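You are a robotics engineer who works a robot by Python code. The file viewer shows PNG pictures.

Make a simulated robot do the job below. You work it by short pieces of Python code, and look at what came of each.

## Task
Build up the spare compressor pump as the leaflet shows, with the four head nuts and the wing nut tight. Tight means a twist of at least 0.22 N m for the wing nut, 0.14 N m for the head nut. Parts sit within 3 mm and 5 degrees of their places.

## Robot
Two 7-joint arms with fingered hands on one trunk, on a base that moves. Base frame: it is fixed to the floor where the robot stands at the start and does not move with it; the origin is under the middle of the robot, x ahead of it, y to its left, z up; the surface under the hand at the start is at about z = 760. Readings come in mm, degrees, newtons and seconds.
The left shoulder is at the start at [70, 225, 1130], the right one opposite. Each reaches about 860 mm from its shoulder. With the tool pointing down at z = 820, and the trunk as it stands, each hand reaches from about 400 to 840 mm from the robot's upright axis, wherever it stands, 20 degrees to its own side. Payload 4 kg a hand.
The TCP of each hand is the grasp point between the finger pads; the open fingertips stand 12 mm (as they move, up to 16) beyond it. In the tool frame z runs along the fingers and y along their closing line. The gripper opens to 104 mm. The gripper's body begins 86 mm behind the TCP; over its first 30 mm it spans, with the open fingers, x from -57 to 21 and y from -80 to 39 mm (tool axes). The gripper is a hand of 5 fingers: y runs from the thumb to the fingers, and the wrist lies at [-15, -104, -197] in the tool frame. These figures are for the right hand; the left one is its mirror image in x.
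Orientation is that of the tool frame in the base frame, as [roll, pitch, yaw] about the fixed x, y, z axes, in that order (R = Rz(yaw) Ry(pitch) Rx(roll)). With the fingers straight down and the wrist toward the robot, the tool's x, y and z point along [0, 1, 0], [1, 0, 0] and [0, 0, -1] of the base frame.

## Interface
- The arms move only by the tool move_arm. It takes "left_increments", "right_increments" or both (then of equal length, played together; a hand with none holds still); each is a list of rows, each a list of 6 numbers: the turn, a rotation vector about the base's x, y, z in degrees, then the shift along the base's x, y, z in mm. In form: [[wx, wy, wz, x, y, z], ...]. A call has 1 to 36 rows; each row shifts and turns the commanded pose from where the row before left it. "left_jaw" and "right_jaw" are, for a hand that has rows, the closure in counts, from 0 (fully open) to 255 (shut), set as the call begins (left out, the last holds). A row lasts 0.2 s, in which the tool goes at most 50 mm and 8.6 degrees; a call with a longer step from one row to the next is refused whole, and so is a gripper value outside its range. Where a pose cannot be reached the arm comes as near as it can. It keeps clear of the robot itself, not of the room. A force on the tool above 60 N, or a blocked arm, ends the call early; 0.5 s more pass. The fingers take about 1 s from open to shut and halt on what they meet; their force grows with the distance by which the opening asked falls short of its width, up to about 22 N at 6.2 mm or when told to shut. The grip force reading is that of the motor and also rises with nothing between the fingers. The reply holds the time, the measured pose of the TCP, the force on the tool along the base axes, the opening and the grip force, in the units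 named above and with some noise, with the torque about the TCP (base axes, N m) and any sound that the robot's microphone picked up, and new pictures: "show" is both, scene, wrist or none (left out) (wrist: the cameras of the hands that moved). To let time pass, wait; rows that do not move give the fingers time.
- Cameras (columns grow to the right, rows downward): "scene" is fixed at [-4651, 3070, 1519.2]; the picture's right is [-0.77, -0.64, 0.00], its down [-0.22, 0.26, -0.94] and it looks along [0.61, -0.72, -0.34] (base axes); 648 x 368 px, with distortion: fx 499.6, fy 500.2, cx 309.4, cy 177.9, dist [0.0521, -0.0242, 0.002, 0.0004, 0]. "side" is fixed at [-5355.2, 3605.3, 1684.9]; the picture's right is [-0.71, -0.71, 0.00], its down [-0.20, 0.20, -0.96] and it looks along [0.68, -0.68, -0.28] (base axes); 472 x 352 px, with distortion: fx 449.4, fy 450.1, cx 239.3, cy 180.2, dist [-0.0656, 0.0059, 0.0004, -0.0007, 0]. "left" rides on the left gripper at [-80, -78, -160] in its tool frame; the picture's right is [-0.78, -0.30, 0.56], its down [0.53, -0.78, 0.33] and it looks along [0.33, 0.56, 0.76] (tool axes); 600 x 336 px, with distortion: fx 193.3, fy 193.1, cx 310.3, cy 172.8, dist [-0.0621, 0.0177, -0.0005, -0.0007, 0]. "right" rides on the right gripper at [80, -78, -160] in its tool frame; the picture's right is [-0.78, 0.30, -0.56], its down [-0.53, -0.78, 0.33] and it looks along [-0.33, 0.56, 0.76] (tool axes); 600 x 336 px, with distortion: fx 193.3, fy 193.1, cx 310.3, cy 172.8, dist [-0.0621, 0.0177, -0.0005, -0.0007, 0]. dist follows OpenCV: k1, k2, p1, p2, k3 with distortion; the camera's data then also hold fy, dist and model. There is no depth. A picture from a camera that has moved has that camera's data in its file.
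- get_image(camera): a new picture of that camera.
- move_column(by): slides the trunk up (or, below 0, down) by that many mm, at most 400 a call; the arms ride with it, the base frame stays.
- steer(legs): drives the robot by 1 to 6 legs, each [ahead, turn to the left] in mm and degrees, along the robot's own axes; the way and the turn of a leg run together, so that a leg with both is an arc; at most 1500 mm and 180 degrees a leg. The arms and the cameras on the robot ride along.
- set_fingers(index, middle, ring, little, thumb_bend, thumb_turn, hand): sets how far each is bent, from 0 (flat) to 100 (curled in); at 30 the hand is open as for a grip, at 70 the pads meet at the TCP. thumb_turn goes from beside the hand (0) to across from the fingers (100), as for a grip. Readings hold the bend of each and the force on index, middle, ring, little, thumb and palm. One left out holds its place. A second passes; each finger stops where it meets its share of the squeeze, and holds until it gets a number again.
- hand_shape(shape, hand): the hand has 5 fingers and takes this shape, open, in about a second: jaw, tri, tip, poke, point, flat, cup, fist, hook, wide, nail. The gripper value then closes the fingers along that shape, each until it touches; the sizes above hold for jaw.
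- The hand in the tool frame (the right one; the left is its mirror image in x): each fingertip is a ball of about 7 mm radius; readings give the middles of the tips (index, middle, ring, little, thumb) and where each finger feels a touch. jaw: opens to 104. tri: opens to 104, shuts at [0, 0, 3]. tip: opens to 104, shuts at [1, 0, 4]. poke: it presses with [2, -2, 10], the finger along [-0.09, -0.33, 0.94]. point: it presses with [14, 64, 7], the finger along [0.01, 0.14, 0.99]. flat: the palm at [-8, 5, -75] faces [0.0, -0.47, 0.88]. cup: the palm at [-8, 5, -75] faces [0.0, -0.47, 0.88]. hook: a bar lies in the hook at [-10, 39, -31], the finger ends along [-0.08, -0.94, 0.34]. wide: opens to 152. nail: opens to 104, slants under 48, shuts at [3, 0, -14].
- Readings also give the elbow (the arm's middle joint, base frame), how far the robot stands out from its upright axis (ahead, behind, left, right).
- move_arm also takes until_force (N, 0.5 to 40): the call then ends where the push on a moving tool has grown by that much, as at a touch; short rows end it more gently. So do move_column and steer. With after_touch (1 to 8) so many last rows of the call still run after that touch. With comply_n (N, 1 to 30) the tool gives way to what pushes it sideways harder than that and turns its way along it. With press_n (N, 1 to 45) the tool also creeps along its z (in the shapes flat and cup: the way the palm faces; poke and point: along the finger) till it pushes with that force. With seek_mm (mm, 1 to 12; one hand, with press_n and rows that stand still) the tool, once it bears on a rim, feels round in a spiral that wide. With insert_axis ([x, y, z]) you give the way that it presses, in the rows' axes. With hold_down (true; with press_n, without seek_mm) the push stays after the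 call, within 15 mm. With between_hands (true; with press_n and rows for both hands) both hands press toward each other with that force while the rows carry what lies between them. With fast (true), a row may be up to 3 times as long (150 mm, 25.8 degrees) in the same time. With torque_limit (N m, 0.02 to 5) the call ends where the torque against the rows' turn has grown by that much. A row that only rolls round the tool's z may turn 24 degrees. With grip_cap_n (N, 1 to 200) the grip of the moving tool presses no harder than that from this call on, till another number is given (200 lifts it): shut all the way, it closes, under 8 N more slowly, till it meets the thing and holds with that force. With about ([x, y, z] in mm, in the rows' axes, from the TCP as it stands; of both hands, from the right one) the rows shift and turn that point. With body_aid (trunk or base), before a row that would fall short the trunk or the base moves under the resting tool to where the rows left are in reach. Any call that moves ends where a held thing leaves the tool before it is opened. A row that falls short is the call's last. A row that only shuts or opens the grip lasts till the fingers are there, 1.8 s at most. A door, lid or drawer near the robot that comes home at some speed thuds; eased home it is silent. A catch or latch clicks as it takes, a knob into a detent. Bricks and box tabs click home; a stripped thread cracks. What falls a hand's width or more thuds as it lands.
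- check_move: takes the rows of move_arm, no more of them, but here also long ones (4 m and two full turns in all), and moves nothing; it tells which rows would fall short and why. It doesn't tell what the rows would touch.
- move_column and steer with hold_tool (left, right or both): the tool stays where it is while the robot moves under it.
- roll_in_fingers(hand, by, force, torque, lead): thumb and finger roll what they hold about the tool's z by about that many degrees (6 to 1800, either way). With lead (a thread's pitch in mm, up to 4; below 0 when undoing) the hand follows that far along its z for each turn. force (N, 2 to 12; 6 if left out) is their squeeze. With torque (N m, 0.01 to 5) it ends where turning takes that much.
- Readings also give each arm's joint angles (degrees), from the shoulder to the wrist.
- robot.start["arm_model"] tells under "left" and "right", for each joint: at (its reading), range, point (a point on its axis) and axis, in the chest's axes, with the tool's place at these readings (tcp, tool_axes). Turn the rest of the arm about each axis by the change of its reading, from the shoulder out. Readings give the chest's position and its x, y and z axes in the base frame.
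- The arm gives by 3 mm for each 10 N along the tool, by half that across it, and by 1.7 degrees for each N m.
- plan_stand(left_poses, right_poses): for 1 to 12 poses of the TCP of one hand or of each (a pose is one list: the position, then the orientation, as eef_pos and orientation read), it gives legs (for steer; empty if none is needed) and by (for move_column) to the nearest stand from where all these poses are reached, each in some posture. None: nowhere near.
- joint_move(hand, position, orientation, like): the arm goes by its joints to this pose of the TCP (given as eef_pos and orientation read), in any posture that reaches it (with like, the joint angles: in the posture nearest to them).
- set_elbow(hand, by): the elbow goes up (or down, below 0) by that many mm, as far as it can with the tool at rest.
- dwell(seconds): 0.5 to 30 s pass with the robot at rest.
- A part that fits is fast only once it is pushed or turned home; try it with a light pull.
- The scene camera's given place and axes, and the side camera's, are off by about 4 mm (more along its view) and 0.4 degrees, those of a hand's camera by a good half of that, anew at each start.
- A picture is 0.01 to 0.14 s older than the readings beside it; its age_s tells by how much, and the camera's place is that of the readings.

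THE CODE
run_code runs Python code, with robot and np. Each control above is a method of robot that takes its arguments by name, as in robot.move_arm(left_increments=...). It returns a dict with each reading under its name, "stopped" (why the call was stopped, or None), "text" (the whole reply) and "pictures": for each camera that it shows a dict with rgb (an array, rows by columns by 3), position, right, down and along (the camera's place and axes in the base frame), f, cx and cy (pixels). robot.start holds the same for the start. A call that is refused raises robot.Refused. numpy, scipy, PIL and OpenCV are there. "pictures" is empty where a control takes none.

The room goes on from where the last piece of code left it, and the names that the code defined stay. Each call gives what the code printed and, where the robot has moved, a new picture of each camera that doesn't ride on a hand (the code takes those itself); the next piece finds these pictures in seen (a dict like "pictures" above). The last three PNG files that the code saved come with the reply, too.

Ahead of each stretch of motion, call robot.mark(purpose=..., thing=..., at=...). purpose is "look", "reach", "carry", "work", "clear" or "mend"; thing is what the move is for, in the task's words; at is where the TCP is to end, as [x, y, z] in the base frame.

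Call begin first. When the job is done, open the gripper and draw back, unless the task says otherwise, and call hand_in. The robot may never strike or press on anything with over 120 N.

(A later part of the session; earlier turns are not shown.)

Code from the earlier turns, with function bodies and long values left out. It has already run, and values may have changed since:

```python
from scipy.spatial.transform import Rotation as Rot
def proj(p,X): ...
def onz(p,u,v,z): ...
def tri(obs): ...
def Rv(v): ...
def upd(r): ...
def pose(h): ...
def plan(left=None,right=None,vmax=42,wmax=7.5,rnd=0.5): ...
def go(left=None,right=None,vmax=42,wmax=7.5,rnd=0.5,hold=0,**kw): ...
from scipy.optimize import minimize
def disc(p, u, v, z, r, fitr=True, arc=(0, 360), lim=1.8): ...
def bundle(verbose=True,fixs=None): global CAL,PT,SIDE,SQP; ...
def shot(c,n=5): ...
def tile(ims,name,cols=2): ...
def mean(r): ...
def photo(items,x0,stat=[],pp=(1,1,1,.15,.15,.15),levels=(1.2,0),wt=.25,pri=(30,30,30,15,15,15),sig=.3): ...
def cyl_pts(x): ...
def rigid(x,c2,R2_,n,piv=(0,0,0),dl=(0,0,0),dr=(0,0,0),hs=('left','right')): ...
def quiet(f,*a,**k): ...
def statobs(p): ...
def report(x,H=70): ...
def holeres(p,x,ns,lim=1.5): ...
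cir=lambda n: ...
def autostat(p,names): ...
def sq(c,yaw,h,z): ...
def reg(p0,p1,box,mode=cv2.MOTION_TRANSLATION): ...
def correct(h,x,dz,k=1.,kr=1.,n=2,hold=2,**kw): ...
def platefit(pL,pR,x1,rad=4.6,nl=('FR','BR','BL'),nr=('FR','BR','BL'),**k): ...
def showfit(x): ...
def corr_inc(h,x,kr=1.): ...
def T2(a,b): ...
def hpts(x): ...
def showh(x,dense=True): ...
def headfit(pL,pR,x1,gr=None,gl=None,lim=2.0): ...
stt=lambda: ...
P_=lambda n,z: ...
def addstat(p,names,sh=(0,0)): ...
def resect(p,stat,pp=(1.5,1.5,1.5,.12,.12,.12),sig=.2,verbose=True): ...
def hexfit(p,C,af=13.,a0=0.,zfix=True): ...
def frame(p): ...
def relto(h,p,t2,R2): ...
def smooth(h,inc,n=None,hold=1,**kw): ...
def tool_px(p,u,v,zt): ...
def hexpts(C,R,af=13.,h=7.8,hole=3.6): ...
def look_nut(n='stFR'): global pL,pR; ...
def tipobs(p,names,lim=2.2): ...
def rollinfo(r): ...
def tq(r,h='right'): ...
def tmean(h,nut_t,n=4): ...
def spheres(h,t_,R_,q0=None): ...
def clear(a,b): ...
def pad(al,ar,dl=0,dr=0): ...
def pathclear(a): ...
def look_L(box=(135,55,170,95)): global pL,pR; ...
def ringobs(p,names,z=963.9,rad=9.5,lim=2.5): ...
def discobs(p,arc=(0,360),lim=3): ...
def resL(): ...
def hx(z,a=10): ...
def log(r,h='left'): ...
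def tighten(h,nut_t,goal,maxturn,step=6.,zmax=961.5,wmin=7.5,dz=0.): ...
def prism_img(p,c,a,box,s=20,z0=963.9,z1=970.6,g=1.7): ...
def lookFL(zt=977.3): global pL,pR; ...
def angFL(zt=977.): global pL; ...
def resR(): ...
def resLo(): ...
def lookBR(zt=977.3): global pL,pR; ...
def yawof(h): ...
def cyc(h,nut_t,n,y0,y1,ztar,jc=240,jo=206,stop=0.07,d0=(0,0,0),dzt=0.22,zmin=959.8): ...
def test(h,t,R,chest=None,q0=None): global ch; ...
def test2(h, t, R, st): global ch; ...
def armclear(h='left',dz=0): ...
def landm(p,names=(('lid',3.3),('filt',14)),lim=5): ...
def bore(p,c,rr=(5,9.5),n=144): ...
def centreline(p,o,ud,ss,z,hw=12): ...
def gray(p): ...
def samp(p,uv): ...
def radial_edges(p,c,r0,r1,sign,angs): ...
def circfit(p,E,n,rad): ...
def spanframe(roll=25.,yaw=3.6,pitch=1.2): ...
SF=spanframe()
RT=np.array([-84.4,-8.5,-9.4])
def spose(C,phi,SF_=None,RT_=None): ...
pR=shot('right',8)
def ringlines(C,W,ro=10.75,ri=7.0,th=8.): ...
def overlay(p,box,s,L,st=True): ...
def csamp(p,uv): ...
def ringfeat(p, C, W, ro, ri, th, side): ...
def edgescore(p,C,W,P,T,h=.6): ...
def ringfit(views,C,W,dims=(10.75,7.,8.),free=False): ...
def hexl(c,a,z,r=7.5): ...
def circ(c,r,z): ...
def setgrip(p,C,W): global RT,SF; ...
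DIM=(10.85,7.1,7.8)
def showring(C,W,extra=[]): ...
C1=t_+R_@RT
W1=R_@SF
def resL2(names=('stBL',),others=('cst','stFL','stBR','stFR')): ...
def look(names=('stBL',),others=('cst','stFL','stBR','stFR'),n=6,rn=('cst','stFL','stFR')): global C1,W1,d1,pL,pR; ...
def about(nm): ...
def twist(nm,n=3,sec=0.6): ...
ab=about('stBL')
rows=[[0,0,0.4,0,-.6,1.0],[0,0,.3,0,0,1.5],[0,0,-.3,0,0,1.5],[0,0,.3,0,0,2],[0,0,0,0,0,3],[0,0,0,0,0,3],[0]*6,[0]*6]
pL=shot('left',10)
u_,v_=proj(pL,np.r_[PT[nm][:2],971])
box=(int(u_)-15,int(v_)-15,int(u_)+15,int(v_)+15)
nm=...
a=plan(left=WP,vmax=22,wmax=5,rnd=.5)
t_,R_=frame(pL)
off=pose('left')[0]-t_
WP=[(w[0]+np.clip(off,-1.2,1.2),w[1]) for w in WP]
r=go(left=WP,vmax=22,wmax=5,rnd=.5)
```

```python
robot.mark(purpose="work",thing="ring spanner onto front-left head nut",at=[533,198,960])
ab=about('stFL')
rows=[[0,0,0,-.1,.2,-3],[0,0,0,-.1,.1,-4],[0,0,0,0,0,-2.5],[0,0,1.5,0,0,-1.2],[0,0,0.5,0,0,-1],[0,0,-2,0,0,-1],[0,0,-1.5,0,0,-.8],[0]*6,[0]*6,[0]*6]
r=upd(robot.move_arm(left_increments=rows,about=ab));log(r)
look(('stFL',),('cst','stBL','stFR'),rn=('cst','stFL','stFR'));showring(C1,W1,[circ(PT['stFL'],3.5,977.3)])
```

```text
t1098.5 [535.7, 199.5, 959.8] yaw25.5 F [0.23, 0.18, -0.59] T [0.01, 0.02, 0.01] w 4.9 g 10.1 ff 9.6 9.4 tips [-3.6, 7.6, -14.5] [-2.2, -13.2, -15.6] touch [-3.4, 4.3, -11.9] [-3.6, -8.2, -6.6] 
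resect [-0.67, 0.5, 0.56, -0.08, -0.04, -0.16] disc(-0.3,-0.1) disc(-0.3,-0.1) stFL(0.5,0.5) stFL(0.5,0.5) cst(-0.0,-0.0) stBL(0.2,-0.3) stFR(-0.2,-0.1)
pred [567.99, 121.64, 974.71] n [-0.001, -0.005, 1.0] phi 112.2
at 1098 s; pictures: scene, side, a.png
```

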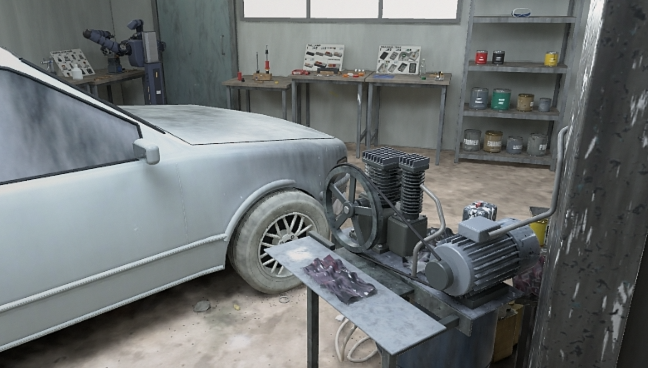

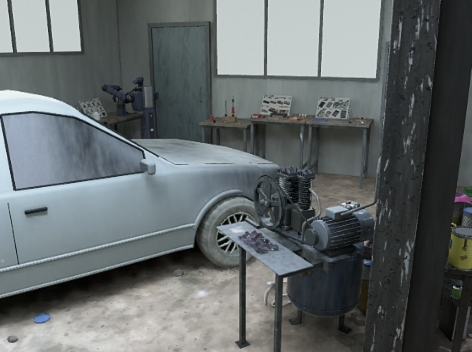

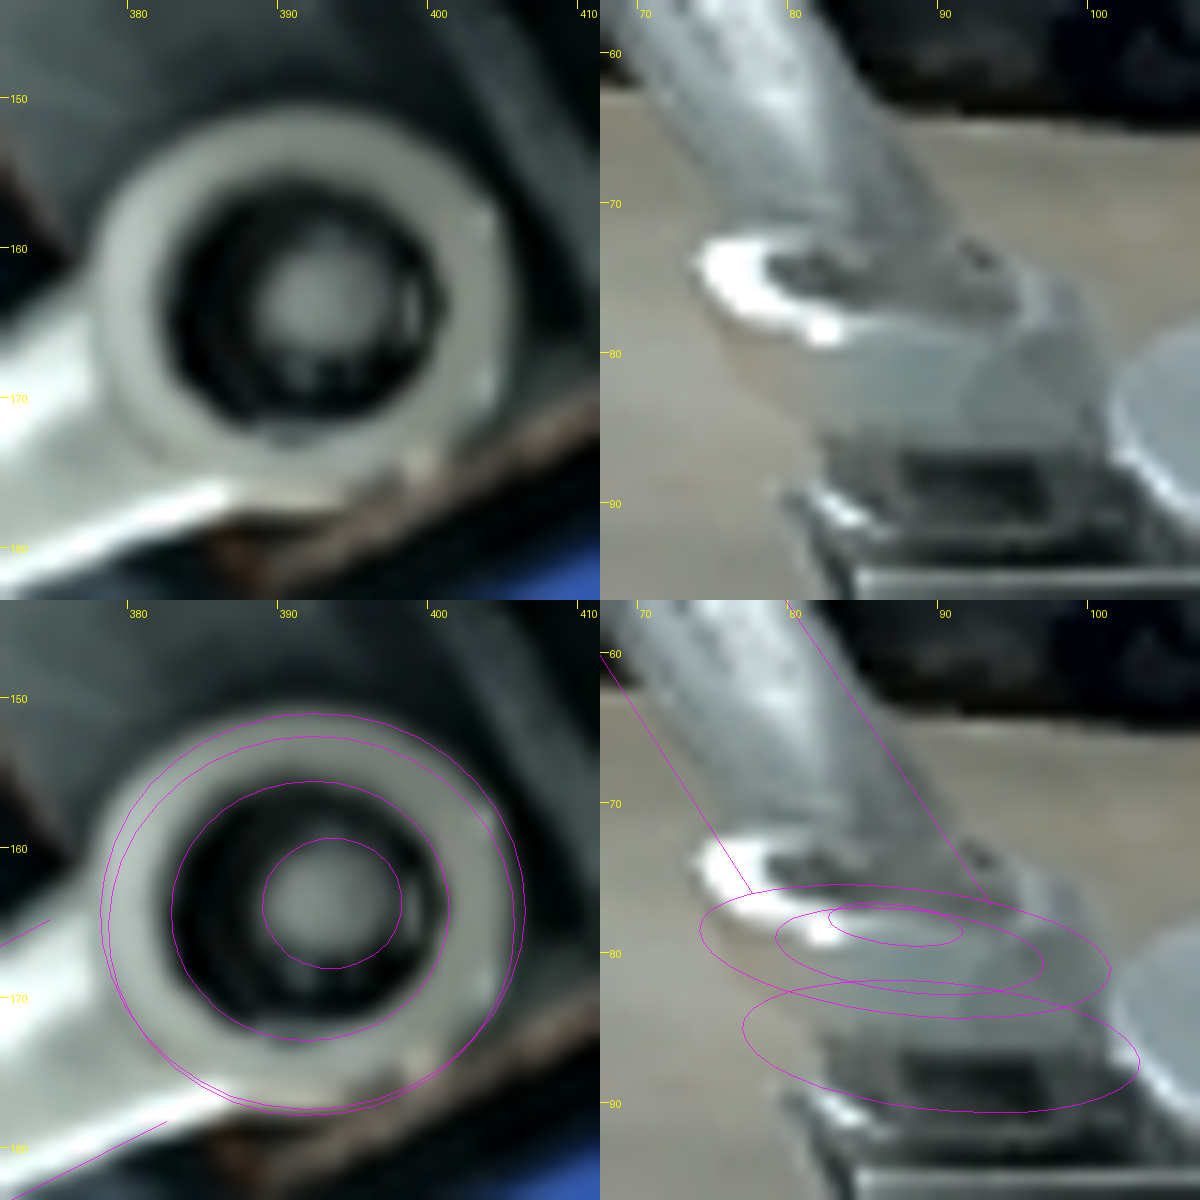

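```python
def ringpose(dz=0.,dp=0.):
    global C1,W1
    t_,R_=frame(pL);C=t_+R_@RT+[0,0,dz];W=R_@SF@Rv([0,dp,0])
    C1,W1,_=ringfit([(pL,False,1),(pR,True,1.5)],C,W,dims=DIM)
    print('ring',C1.round(2).tolist(),'n',W1[:,2].round(3).tolist(),'bottom',(C1-7.8*W1[:,2]).round(2).tolist())
ringpose(4.3,3)
q=proj(pL,PT['stFL']);a_,b_,_=disc(pL,q[0],q[1],977.35,3.2,fitr=False,lim=2);print('stud seen',onz(pL,a_,b_,977.35).round(2),a_,b_)
showring(C1,W1,[circ(PT['stFL'],3.5,977.3)])
```

```text
-15.531 [-0.12, 0.9, 0.13, 0.94, 1.67]
-15.531 [-0.12, 0.9, 0.13, 0.93, 1.66]
-15.531 [-0.12, 0.89, 0.13, 0.96, 1.66]
ring [567.87, 122.54, 979.14] n [-0.016, 0.077, 0.997] bottom [567.99, 121.94, 971.37]
stud seen [568.4 120.8 977.4] 393.07030335618174 163.2541882677691
at 1098 s; pictures: a.png
```

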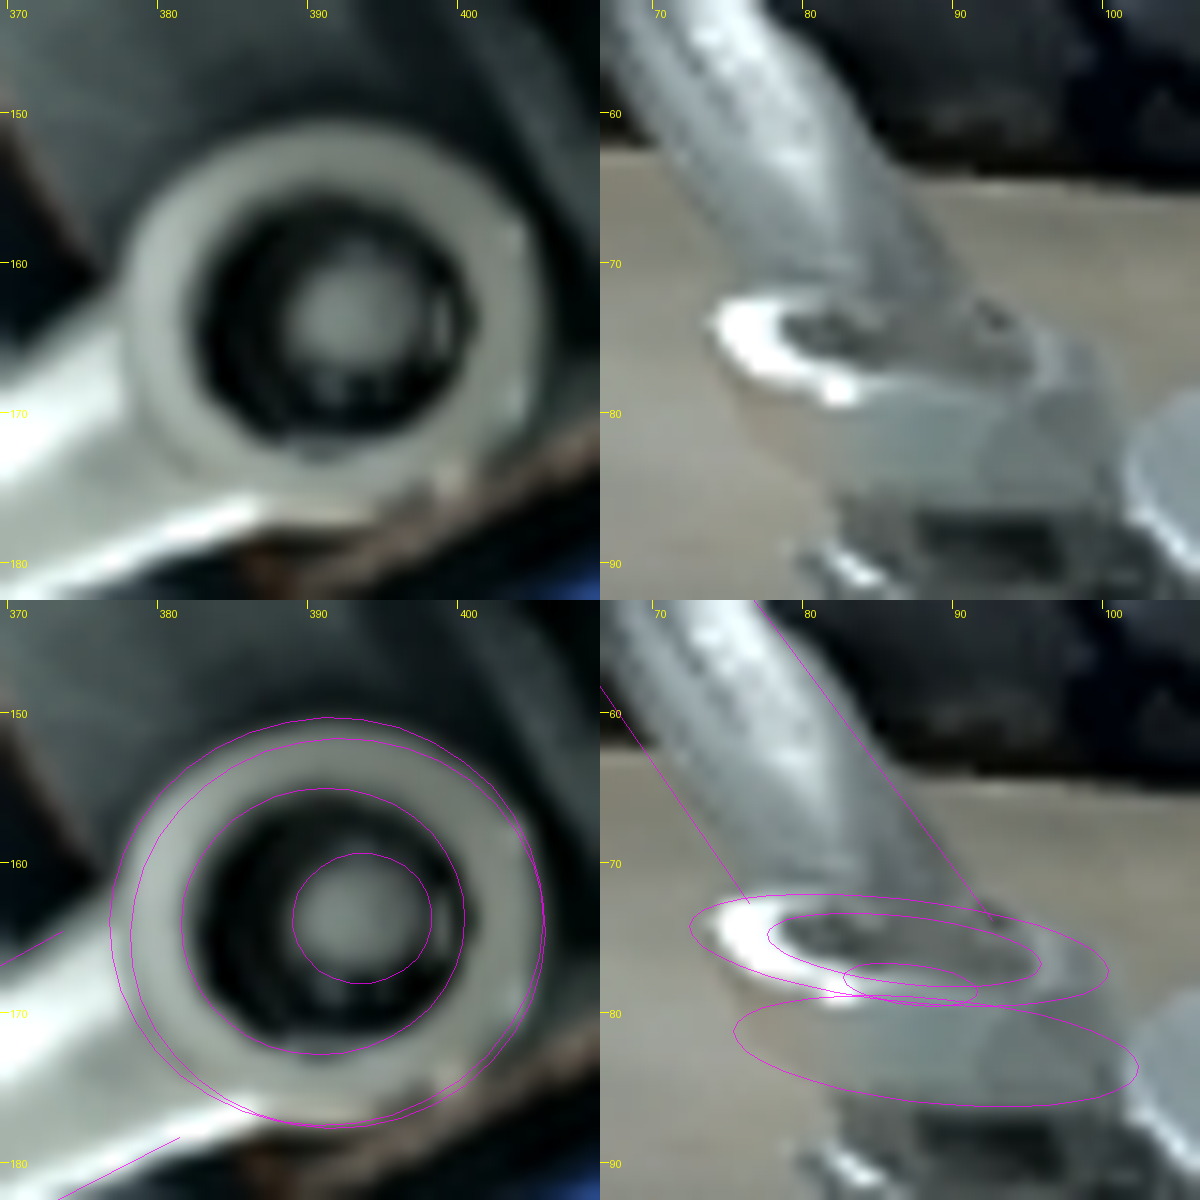

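```python
ab=about('stFL');lv=np.array([0.93,0.37,0])*2.7
rows=[np.r_[lv*.25,.15,-.6,0],np.r_[lv*.25,.15,-.6,0],np.r_[lv*.25+[0,0,2],0,0,-.3],np.r_[lv*.25+[0,0,1.5],0,0,-.3],[0,0,-2,0,0,-.3],[0,0,-2,0,0,-.3],[0]*6,[0]*6,[0]*6]
r=upd(robot.move_arm(left_increments=[list(map(float,x)) for x in rows],about=ab));log(r)
look(('stFL',),('cst','stBL','stFR'),rn=('cst','stFR'));ringpose(2,1.5);showring(C1,W1,[circ(PT['stFL'],3.5,977.3)])
```

```text
t1100.3 [536.0, 197.9, 964.3] yaw24.8 F [-0.13, -0.25, -0.65] T [-0.03, 0.01, 0.01] w 4.9 g 9.8 ff 9.8 9.7 tips [-3.6, 7.6, -14.5] [-1.8, -13.3, -14.7] touch [-2.3, 4.5, -12.0] [-4.2, -8.1, -7.3] 
resect [-0.37, 0.22, -0.45, -0.16, -0.1, -0.14] disc(-0.4,0.1) disc(-0.4,0.1) stFL(0.2,0.3) stFL(0.2,0.3) cst(0.2,-0.3) stBL(0.2,-0.1) stFR(-0.3,-0.4)
pred [568.42, 120.14, 973.61] n [0.021, -0.05, 0.999] phi 111.7
-13.225 [0.23, 0.52, -1.27, -2.82, 2.18]
-13.199 [0.37, 0.58, -1.19, 2.75, 3.35]
-13.199 [0.36, 0.58, -1.19, 2.74, 3.35]
ring [568.65, 120.66, 974.34] n [-0.048, -0.008, 0.999] bottom [569.02, 120.72, 966.55]
at 1100 s; pictures: scene, side, a.png
```

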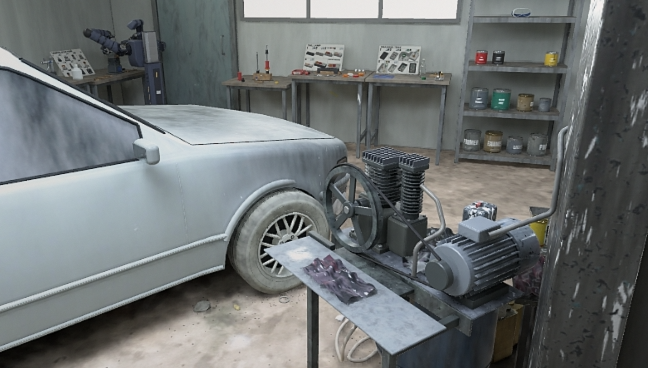

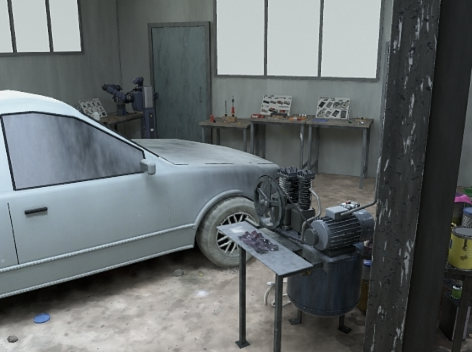

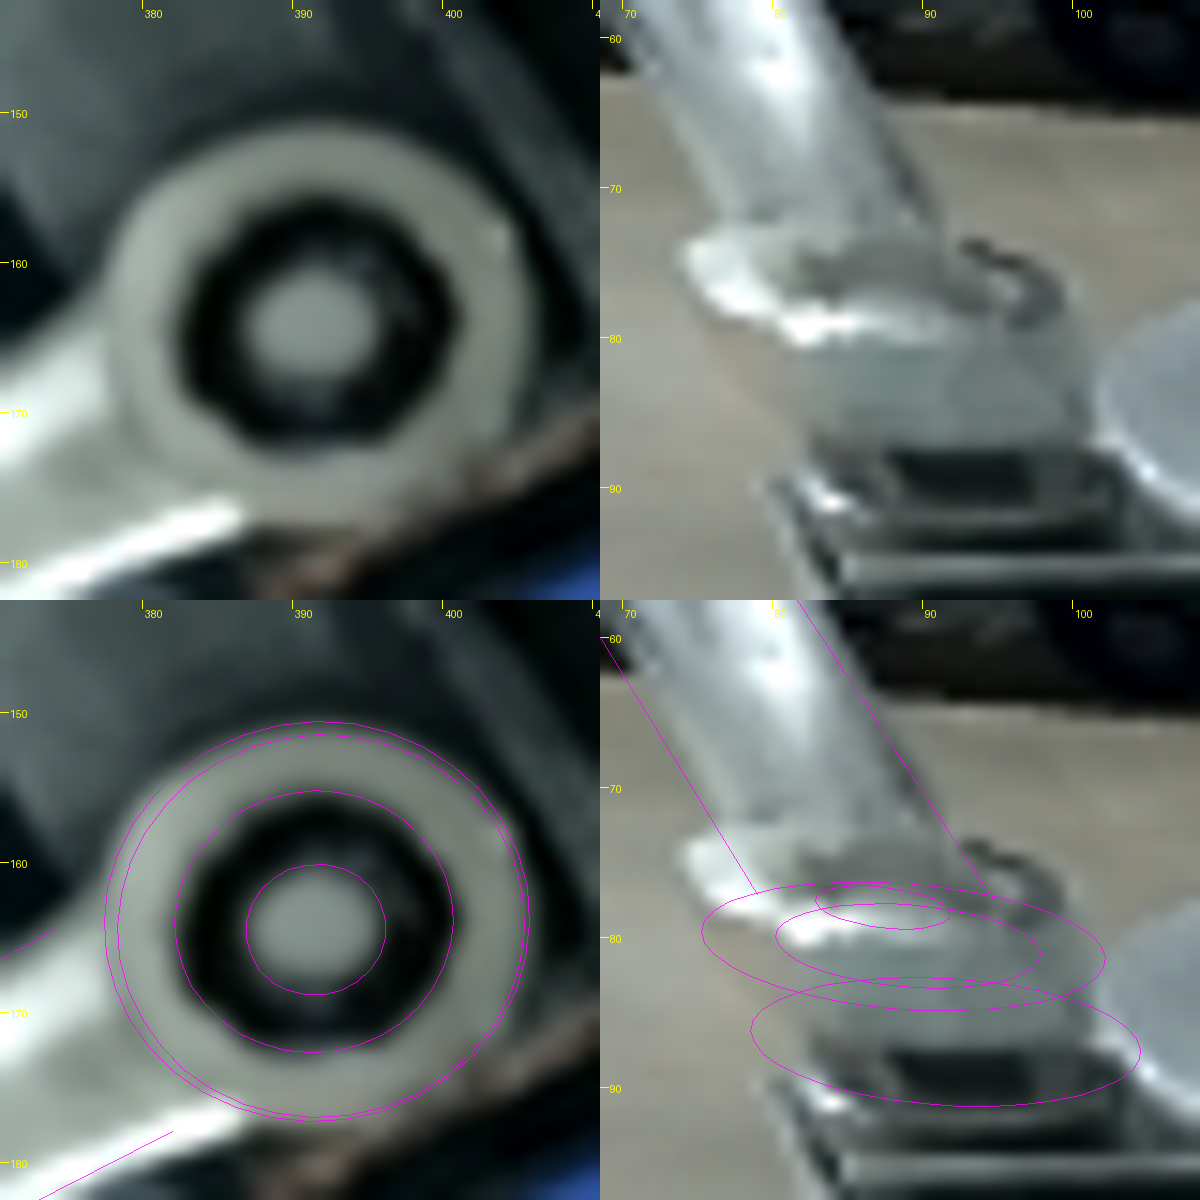

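```python
pR=shot('right',12);resR();pL=shot('left',12);resL2(('stFL',),('cst','stBL','stFR'))
def vedges(c,a,z0=964.3,z1=969.8): 
    H=hexl(c,a,z0);H2=hexl(c,a,z1);return [np.array([H[k],H2[k]]) for k in range(6)]+[H]
box=(76,76,106,98)
tile([overlay(pR,box,20,[])]+[overlay(pR,box,20,vedges(PT['stFL'],a)) for a in (44,49,54,59,64)],'a.png')
t_,R_=frame(pL)
Cc=onz(pL,391.9,164.2,978.2)
aa=np.arange(0,360,3.);rr=np.arange(5.2,8.8,.05)
X=Cc+rr[None,:,None]*np.stack([np.cos(np.radians(aa)),np.sin(np.radians(aa)),0*aa],1)[:,None]
G=samp(pL,proj(pL,X));ed=rr[np.gradient(G,axis=1).argmax(1)]
for k in (6,12): z=(ed*np.exp(1j*k*np.radians(aa))).mean();print(k,abs(z)*2,np.degrees(np.angle(z))/k)
print(ed.round(1))
```

```text
resect [2.11, 0.21, -0.73, -0.12, -0.11, 0.12] disc(0.7,0.3) disc(0.7,0.3) cst(0.2,-0.0) stFL(-0.6,-0.8) stFR(-0.3,-0.2) stBL(-0.3,0.1)
resect [-0.39, 0.24, -0.45, -0.15, -0.1, -0.14] disc(-0.4,0.1) disc(-0.4,0.1) stFL(0.2,0.3) stFL(0.2,0.3) cst(0.2,-0.2) stBL(0.2,-0.1) stFR(-0.2,-0.4)
6 0.07204635502317397 -29.76708548824141
12 0.07291601873819986 -8.619386145092692
[7.  6.9 6.7 6.7 6.7 6.7 6.8 6.8 6.9 6.8 6.6 6.5 6.5 6.5 6.5 6.5 6.7 6.9 7.  7.  6.9 6.8 6.8 6.8 6.9 7.1 7.1 7.1 7.2 7.2 7.3 7.4 7.4 7.5 7.6 7.6 7.6 7.6 7.5
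 7.4 7.3 7.1 7.  7.  7.  7.1 7.1 7.2 7.3 7.3 7.3 7.2 7.2 7.2 7.2 7.2 6.8 6.6 6.5 6.5 6.5 6.5 6.6 6.7 6.8 6.9 6.9 6.9 6.7 6.6 6.5 6.5 6.4 6.4 6.4 6.4 6.3 6.4
 6.5 6.6 6.6 6.5 6.5 6.5 6.5 6.6 6.8 6.8 6.9 6.8 6.7 6.6 6.6 6.6 6.6 6.6 6.5 6.4 6.4 6.3 6.3 6.3 6.4 6.5 6.6 6.6 6.7 6.8 6.8 6.7 6.7 6.6 6.6 6.7 6.8 6.9 6.9
 6.9 7.  7. ]
at 1100 s; pictures: a.png
```

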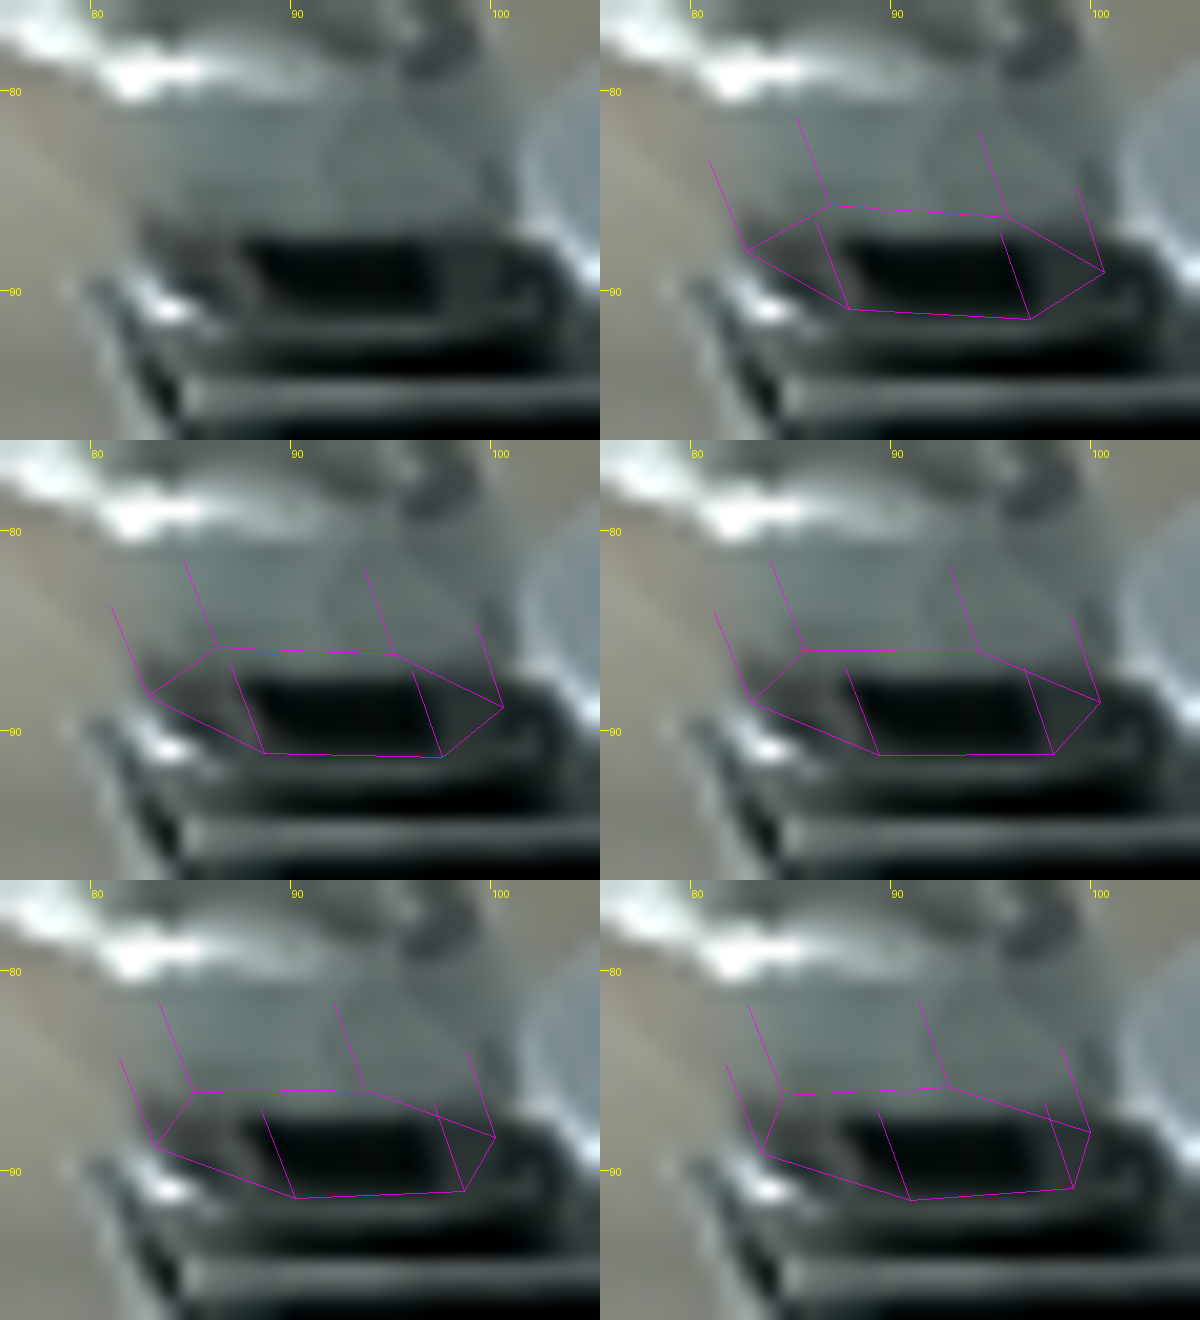

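```python
ab=about('stFL')
rows=[[0,0,-1,0,0,-.5]]*6+[[0]*6]*3
r=upd(robot.move_arm(left_increments=rows,about=ab));log(r)
look(('stFL',),('cst','stBL','stFR'),rn=('cst','stFR'));resR();showring(C1+[0,0,4.6],W1@Rv([0,3.2,0]),[circ(PT['stFL'],3.5,977.3)])
```

```text
t1102.2 [543.8, 201.1, 961.8] yaw19.4 F [-0.47, 0.08, -0.69] T [0.03, 0.01, 0.02] w 5.2 g 9.9 ff 9.5 9.6 tips [-3.3, 8.6, -14.0] [-2.9, -13.1, -15.3] touch [-4.4, 5.1, -12.3] [-2.3, -8.1, -7.2] 
resect [-1.26, -0.44, -0.2, -0.14, -0.05, -0.25] disc(-0.5,-0.1) disc(-0.5,-0.1) stFL(0.3,0.6) stFL(0.3,0.6) cst(0.1,-0.1) stBL(0.3,0.0) stFR(-0.3,-0.5)
pred [568.25, 119.83, 971.15] n [0.019, -0.046, 0.999] phi 106.1
resect [0.99, -0.32, -0.29, -0.1, 0.04, 0.09] disc(0.3,0.3) disc(0.3,0.3) cst(-0.0,-0.2) stFL(0.1,-0.7) stFR(-0.6,-0.1) stBL(-0.3,0.2)
at 1102 s; pictures: scene, side, a.png
```

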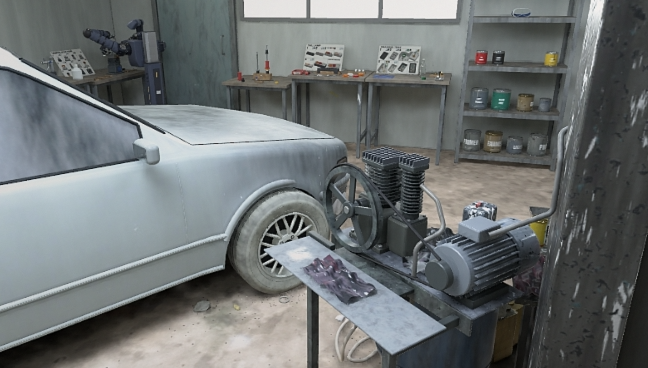

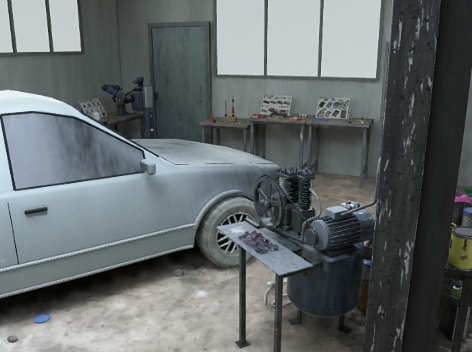

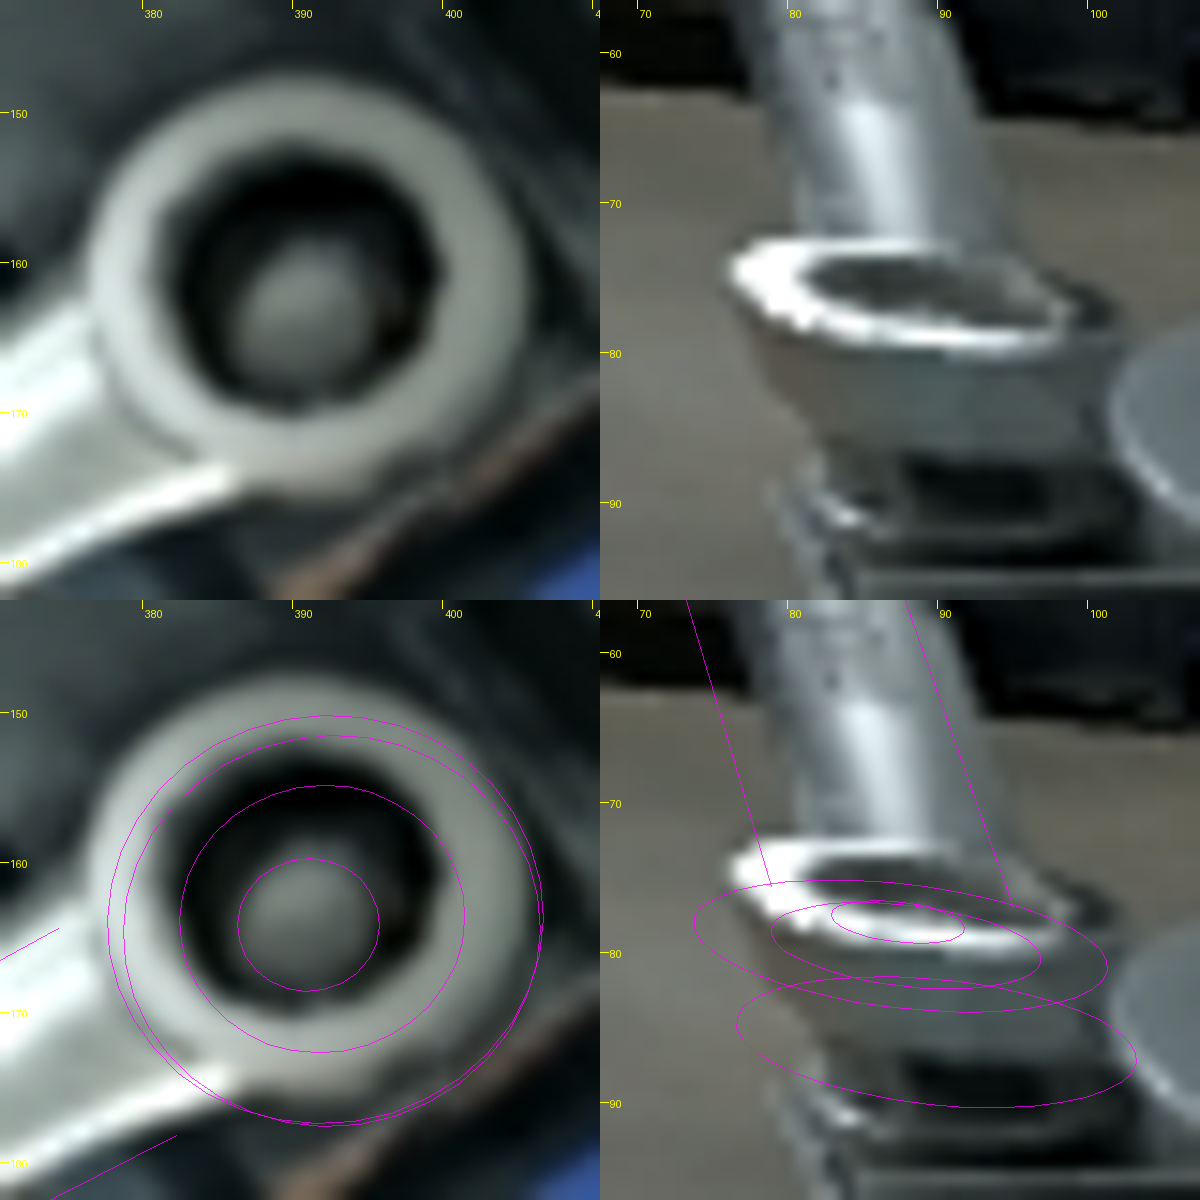

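```python
def ringpose2(uL,vL,uR,vR,phi=None,show=True):
    global C1,W1
    X,e=tri([(pL,uL,vL),(pR,uR,vR)]);t_,R_=frame(pL)
    Cm=onz(pL,uL,vL,X[2]);G=t_+R_@GRIP
    W=R_@SF;ux=G-(Cm-3.9*W[:,2]);print('tri',X.round(2),e,'len %.1f'%np.linalg.norm(ux));ux/=np.linalg.norm(ux);n=W[:,2]-ux*(ux@W[:,2]);n/=np.linalg.norm(n);W=np.stack([ux,np.cross(n,ux),n],1)
    print('from grip: n',n.round(3).tolist(),'phi %.1f'%np.degrees(np.arctan2(ux[1],ux[0])))
    C1,W1=Cm,W
    if show: showring(C1,W1)
GRIP=np.array([-3,-2.6,-9.2])
pR=shot('right',10);resR()
ringpose2(391.1,161.3,89.2,76.0)
c_,w_,_=ringfit([(pL,False,1),(pR,True,1.5)],C1,W1,dims=DIM);print(c_,w_[:,2].round(3).tolist())
tile([overlay(pL,(290,135,410,225),8,ringlines(C1,W1,*DIM)),overlay(pR,(40,0,130,100),8,ringlines(C1,W1,*DIM))],'b.png')
```

```text
resect [-0.17, -1.02, 0.48, -0.07, 0.16, -0.05] disc(0.2,0.1) disc(0.2,0.1) cst(-0.1,-0.6) stFL(1.3,1.1) stFR(-0.9,-0.2) stBL(-0.3,0.0)
tri [570.2 119.9 979.9] [[-0.2, -0.3], [-0.4, 0.0]] len 81.9
from grip: n [-0.013, 0.062, 0.998] phi 106.4
-18.746 [0.58, 1.09, -0.6, 1.17, 1.4]
-18.743 [0.54, 1.07, -0.54, 0.44, 1.56]
-17.669 [0.13, 0.72, 0.38, 5.57, -4.34]
[570.5 120.9 979.3] [0.0, 0.092, 0.996]
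at 1102 s; pictures: a.png, b.png
```

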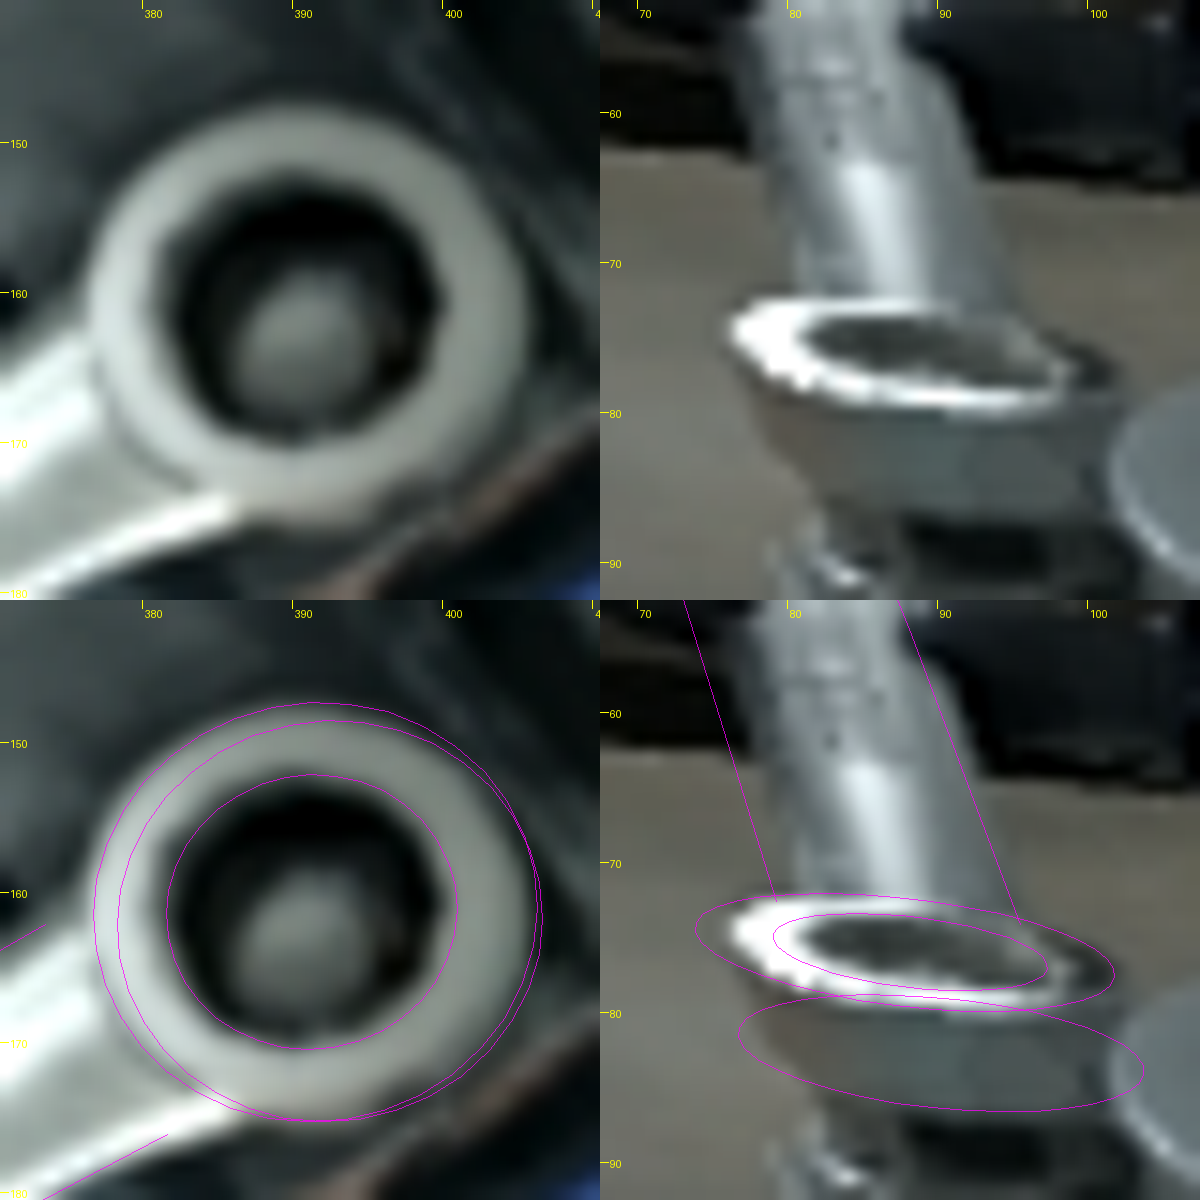

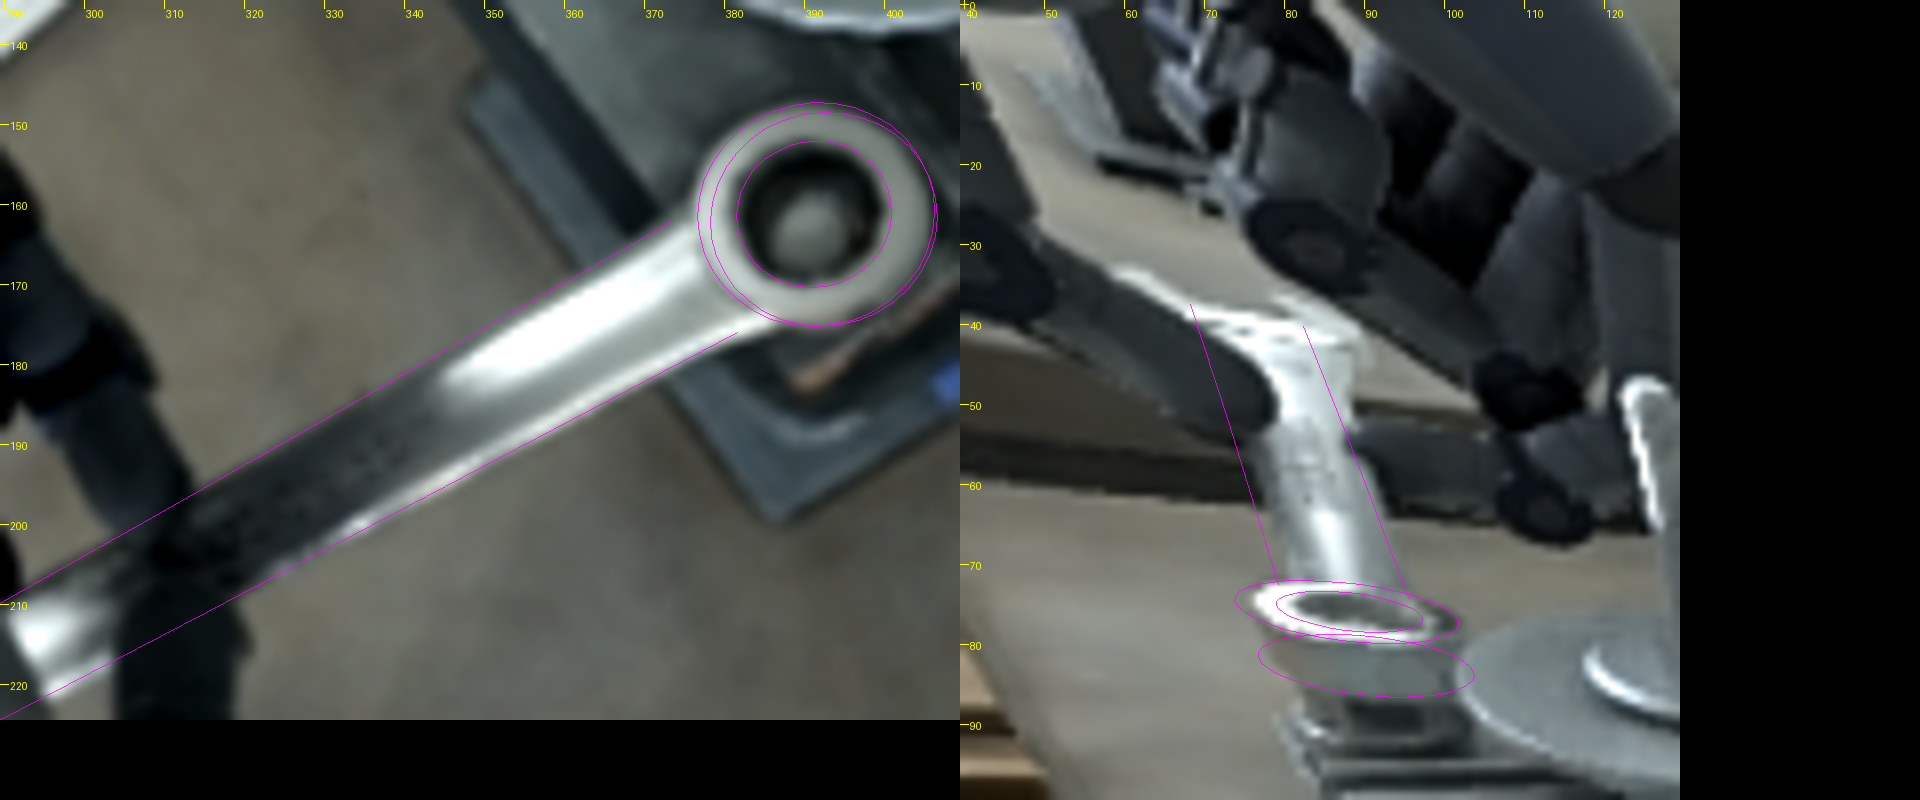

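```python
Cn=np.array([570.35,120.4,979.2]);Wn=W1@Rv([0,.2,0]);setgrip(pL,Cn,Wn)
for ph in (120,140,146): print(ph,test2('left',*spose([567.9,120.5,980],ph),(160,-1,0,1043))[0])
t_,R_=frame(pL);ab=(Cn-t_).round(2).tolist()
t2,R2=spose([568.1,120.6,982],141);rv=Rot.from_matrix(R2@R_.T).as_rotvec(degrees=True);d=np.array([568.1,120.6,982])-Cn;print(rv,d)
w=np.diff(np.array([0,.06,.18,.36,.56,.75,.9,1]));wd=np.array([.55,.35,.1,0,0,0,0])
rows=[np.r_[rv*k,d*j].round(3).tolist() for k,j in zip(w,wd)]
robot.mark(purpose="mend",thing="ring spanner onto front-left head nut",at=t2.round().tolist())
r=upd(robot.move_arm(left_increments=rows+[[0]*6]*2,about=ab));log(r)
def resRR(v=True): resect(pR,discobs(pR)*2+tipobs(pR,['cst','stFR','stBL'],lim=3)+landm(pR),verbose=v)
look(('stFL',),('cst','stBL','stFR'),rn=('cst','stFR'));resRR();showring(C1,W1,[circ(PT['stFL'],3.5,977.3)])
```

```text
RT [-84.4, -9.4, -16.6] n [0.078, -0.335, -0.939] u [0.995, 0.078, 0.055]
120 m14 leaf231 pump44
140 m13 leaf258 pump52
146 m13 leaf267 pump54
[ 3.4  1.9 34.6] [-2.2  0.2  2.8]
t1104.3 [499.7, 174.4, 971.2] yaw53.7 F [-0.45, -0.15, -0.71] T [-0.02, -0.01, -0.04] w 5.5 g 9.6 ff 9.5 9.5 tips [-3.3, 8.6, -14.0] [-2.9, -13.1, -15.3] touch [-3.4, 5.7, -12.7] [-3.1, -7.7, -8.2] 
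resect [-1.32, -0.85, -1.13, -0.21, -0.09, -0.18] disc(-0.6,0.1) disc(-0.6,0.1) stFL(0.2,0.3) stFL(0.2,0.3) cst(0.2,-0.3) stBL(0.0,-0.0) stFR(0.0,-0.3)
pred [567.42, 121.1, 982.24] n [0.003, -0.003, 1.0] phi 140.7
resect [0.35, -0.56, 0.35, -0.08, 0.01, 0.06] disc(0.5,0.3) disc(0.5,0.3) cst(0.0,-0.2) stFR(-0.5,-0.3) stBL(-0.3,0.0) lid(0.0,0.2) filt(-0.1,-0.4)
at 1104 s; pictures: scene, side, a.png
```

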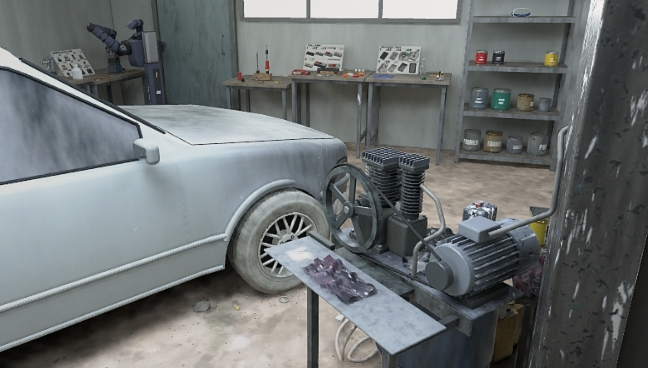

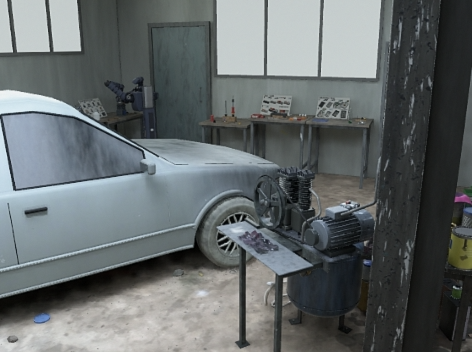

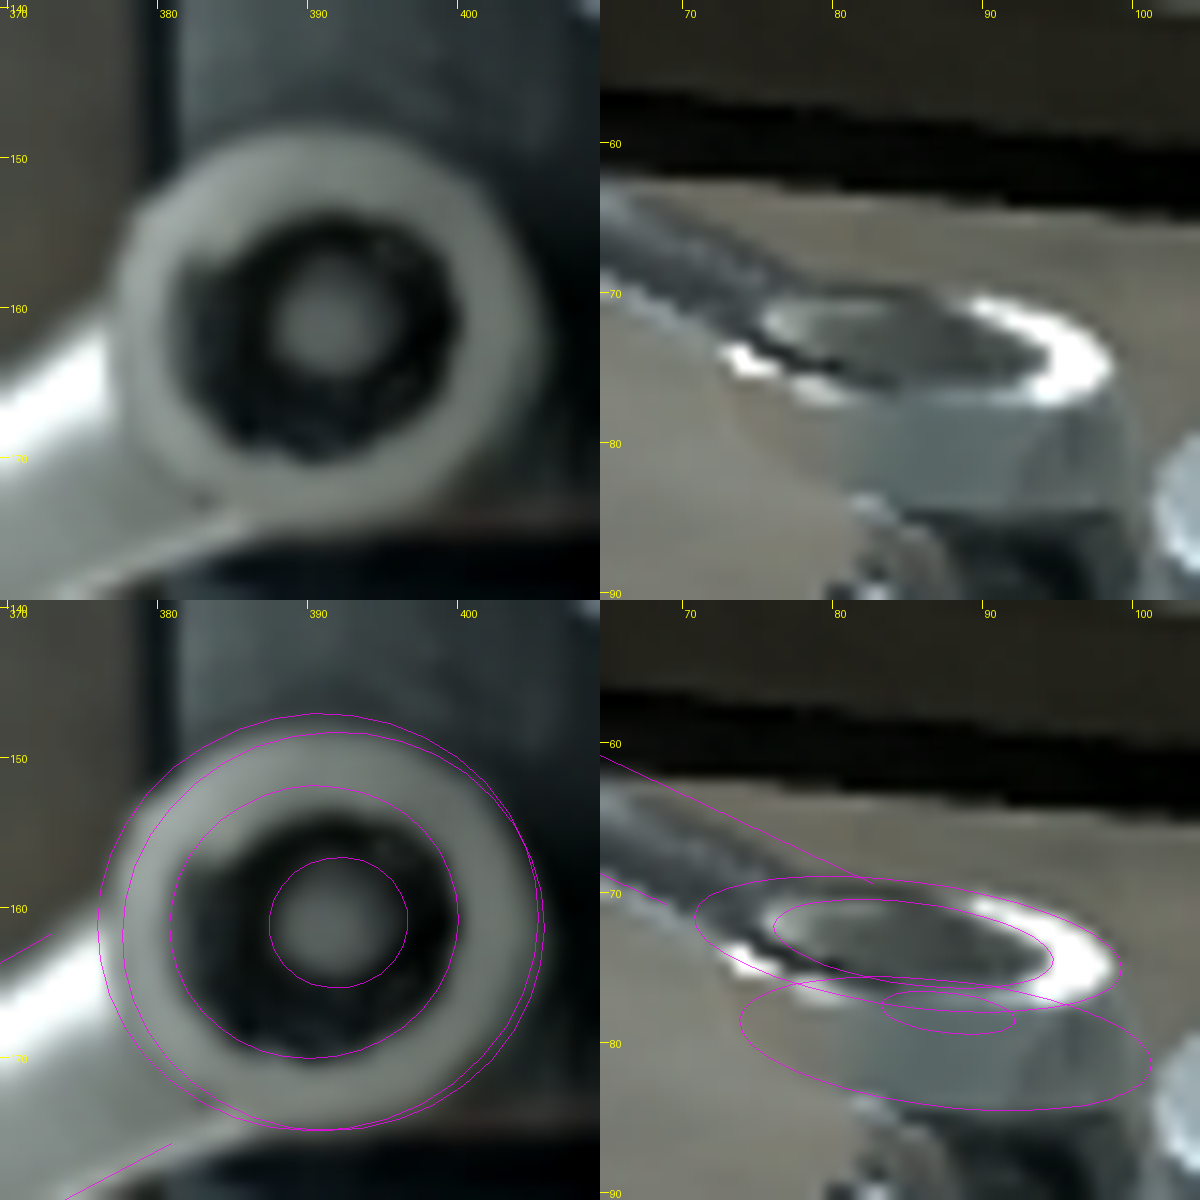

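```python
def centring(nm,z=None):
    W=W1;C=C1.copy()
    if z is not None: C=onz(pL,*proj(pL,C),z)
    def f(x):
        c=C+[x[0],x[1],0];a=np.radians(np.linspace(50,310,40));a2=np.radians(np.linspace(0,360,40,endpoint=False))
        v=W.T@(pL['position']-c);az=np.arctan2(v[1],v[0])
        zz=np.where(np.cos(a-az)*np.hypot(v[0],v[1])>10.85,-7.,-.8)
        P=np.stack([(10.85+x[2])*np.cos(a),(10.85+x[2])*np.sin(a),zz],1);T=np.stack([-np.sin(a),np.cos(a),0*a],1)
        zi=np.where(np.cos(a2-az)*np.hypot(v[0],v[1])>6.8,-.5,-7.3)
        P2=np.stack([(6.85+x[3])*np.cos(a2),(6.85+x[3])*np.sin(a2),zi],1);T2=np.stack([-np.sin(a2),np.cos(a2),0*a2],1)
        return -edgescore(pL,c,W,P,T)-edgescore(pL,c,W,P2,T2)
    o=minimize(f,np.zeros(4),method='Nelder-Mead',options=dict(initial_simplex=np.r_[np.zeros((1,4)),np.diag([.4,.4,.2,.2])],xatol=.01,fatol=1e-4))
    c=C+[o.x[0],o.x[1],0];q=proj(pL,PT[nm]);a_,b_,rr=disc(pL,q[0],q[1],977.35,3.2,fitr=True,lim=1.5);s=onz(pL,a_,b_,977.35)
    cb=c-7.8*W[:,2];print('ring fit',o.x.round(2).tolist(),'bottom',cb.round(2).tolist(),'stud',s.round(2).tolist(),'r%.1f'%rr,'move by',(s-cb)[:2].round(2).tolist());return (s-cb)[:2],c
pL=shot('left',12);resL2(('stFL',),('cst','stBL','stFR'));t_,R_=frame(pL);C1=t_+R_@RT;W1=R_@SF
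dxy,Cf=centring('stFL')
tile([overlay(pL,(371,141,411,181),20,ringlines(Cf,W1,*DIM)+[circ(PT['stFL'],3.5,977.3),hexl(PT['stFL'],50,970.4)])],'a.png')
```

```text
resect [-1.29, -0.77, -1.19, -0.16, -0.11, -0.17] disc(-0.6,0.1) disc(-0.6,0.1) stFL(0.2,0.3) stFL(0.2,0.3) cst(0.2,-0.3) stBL(0.0,-0.1) stFR(-0.0,-0.4)
ring fit [-0.42, -0.1, -0.22, 0.18] bottom [566.99, 121.03, 974.5] stud [568.04, 120.61, 977.35] r3.0 move by [1.05, -0.41]
at 1104 s; pictures: a.png
```

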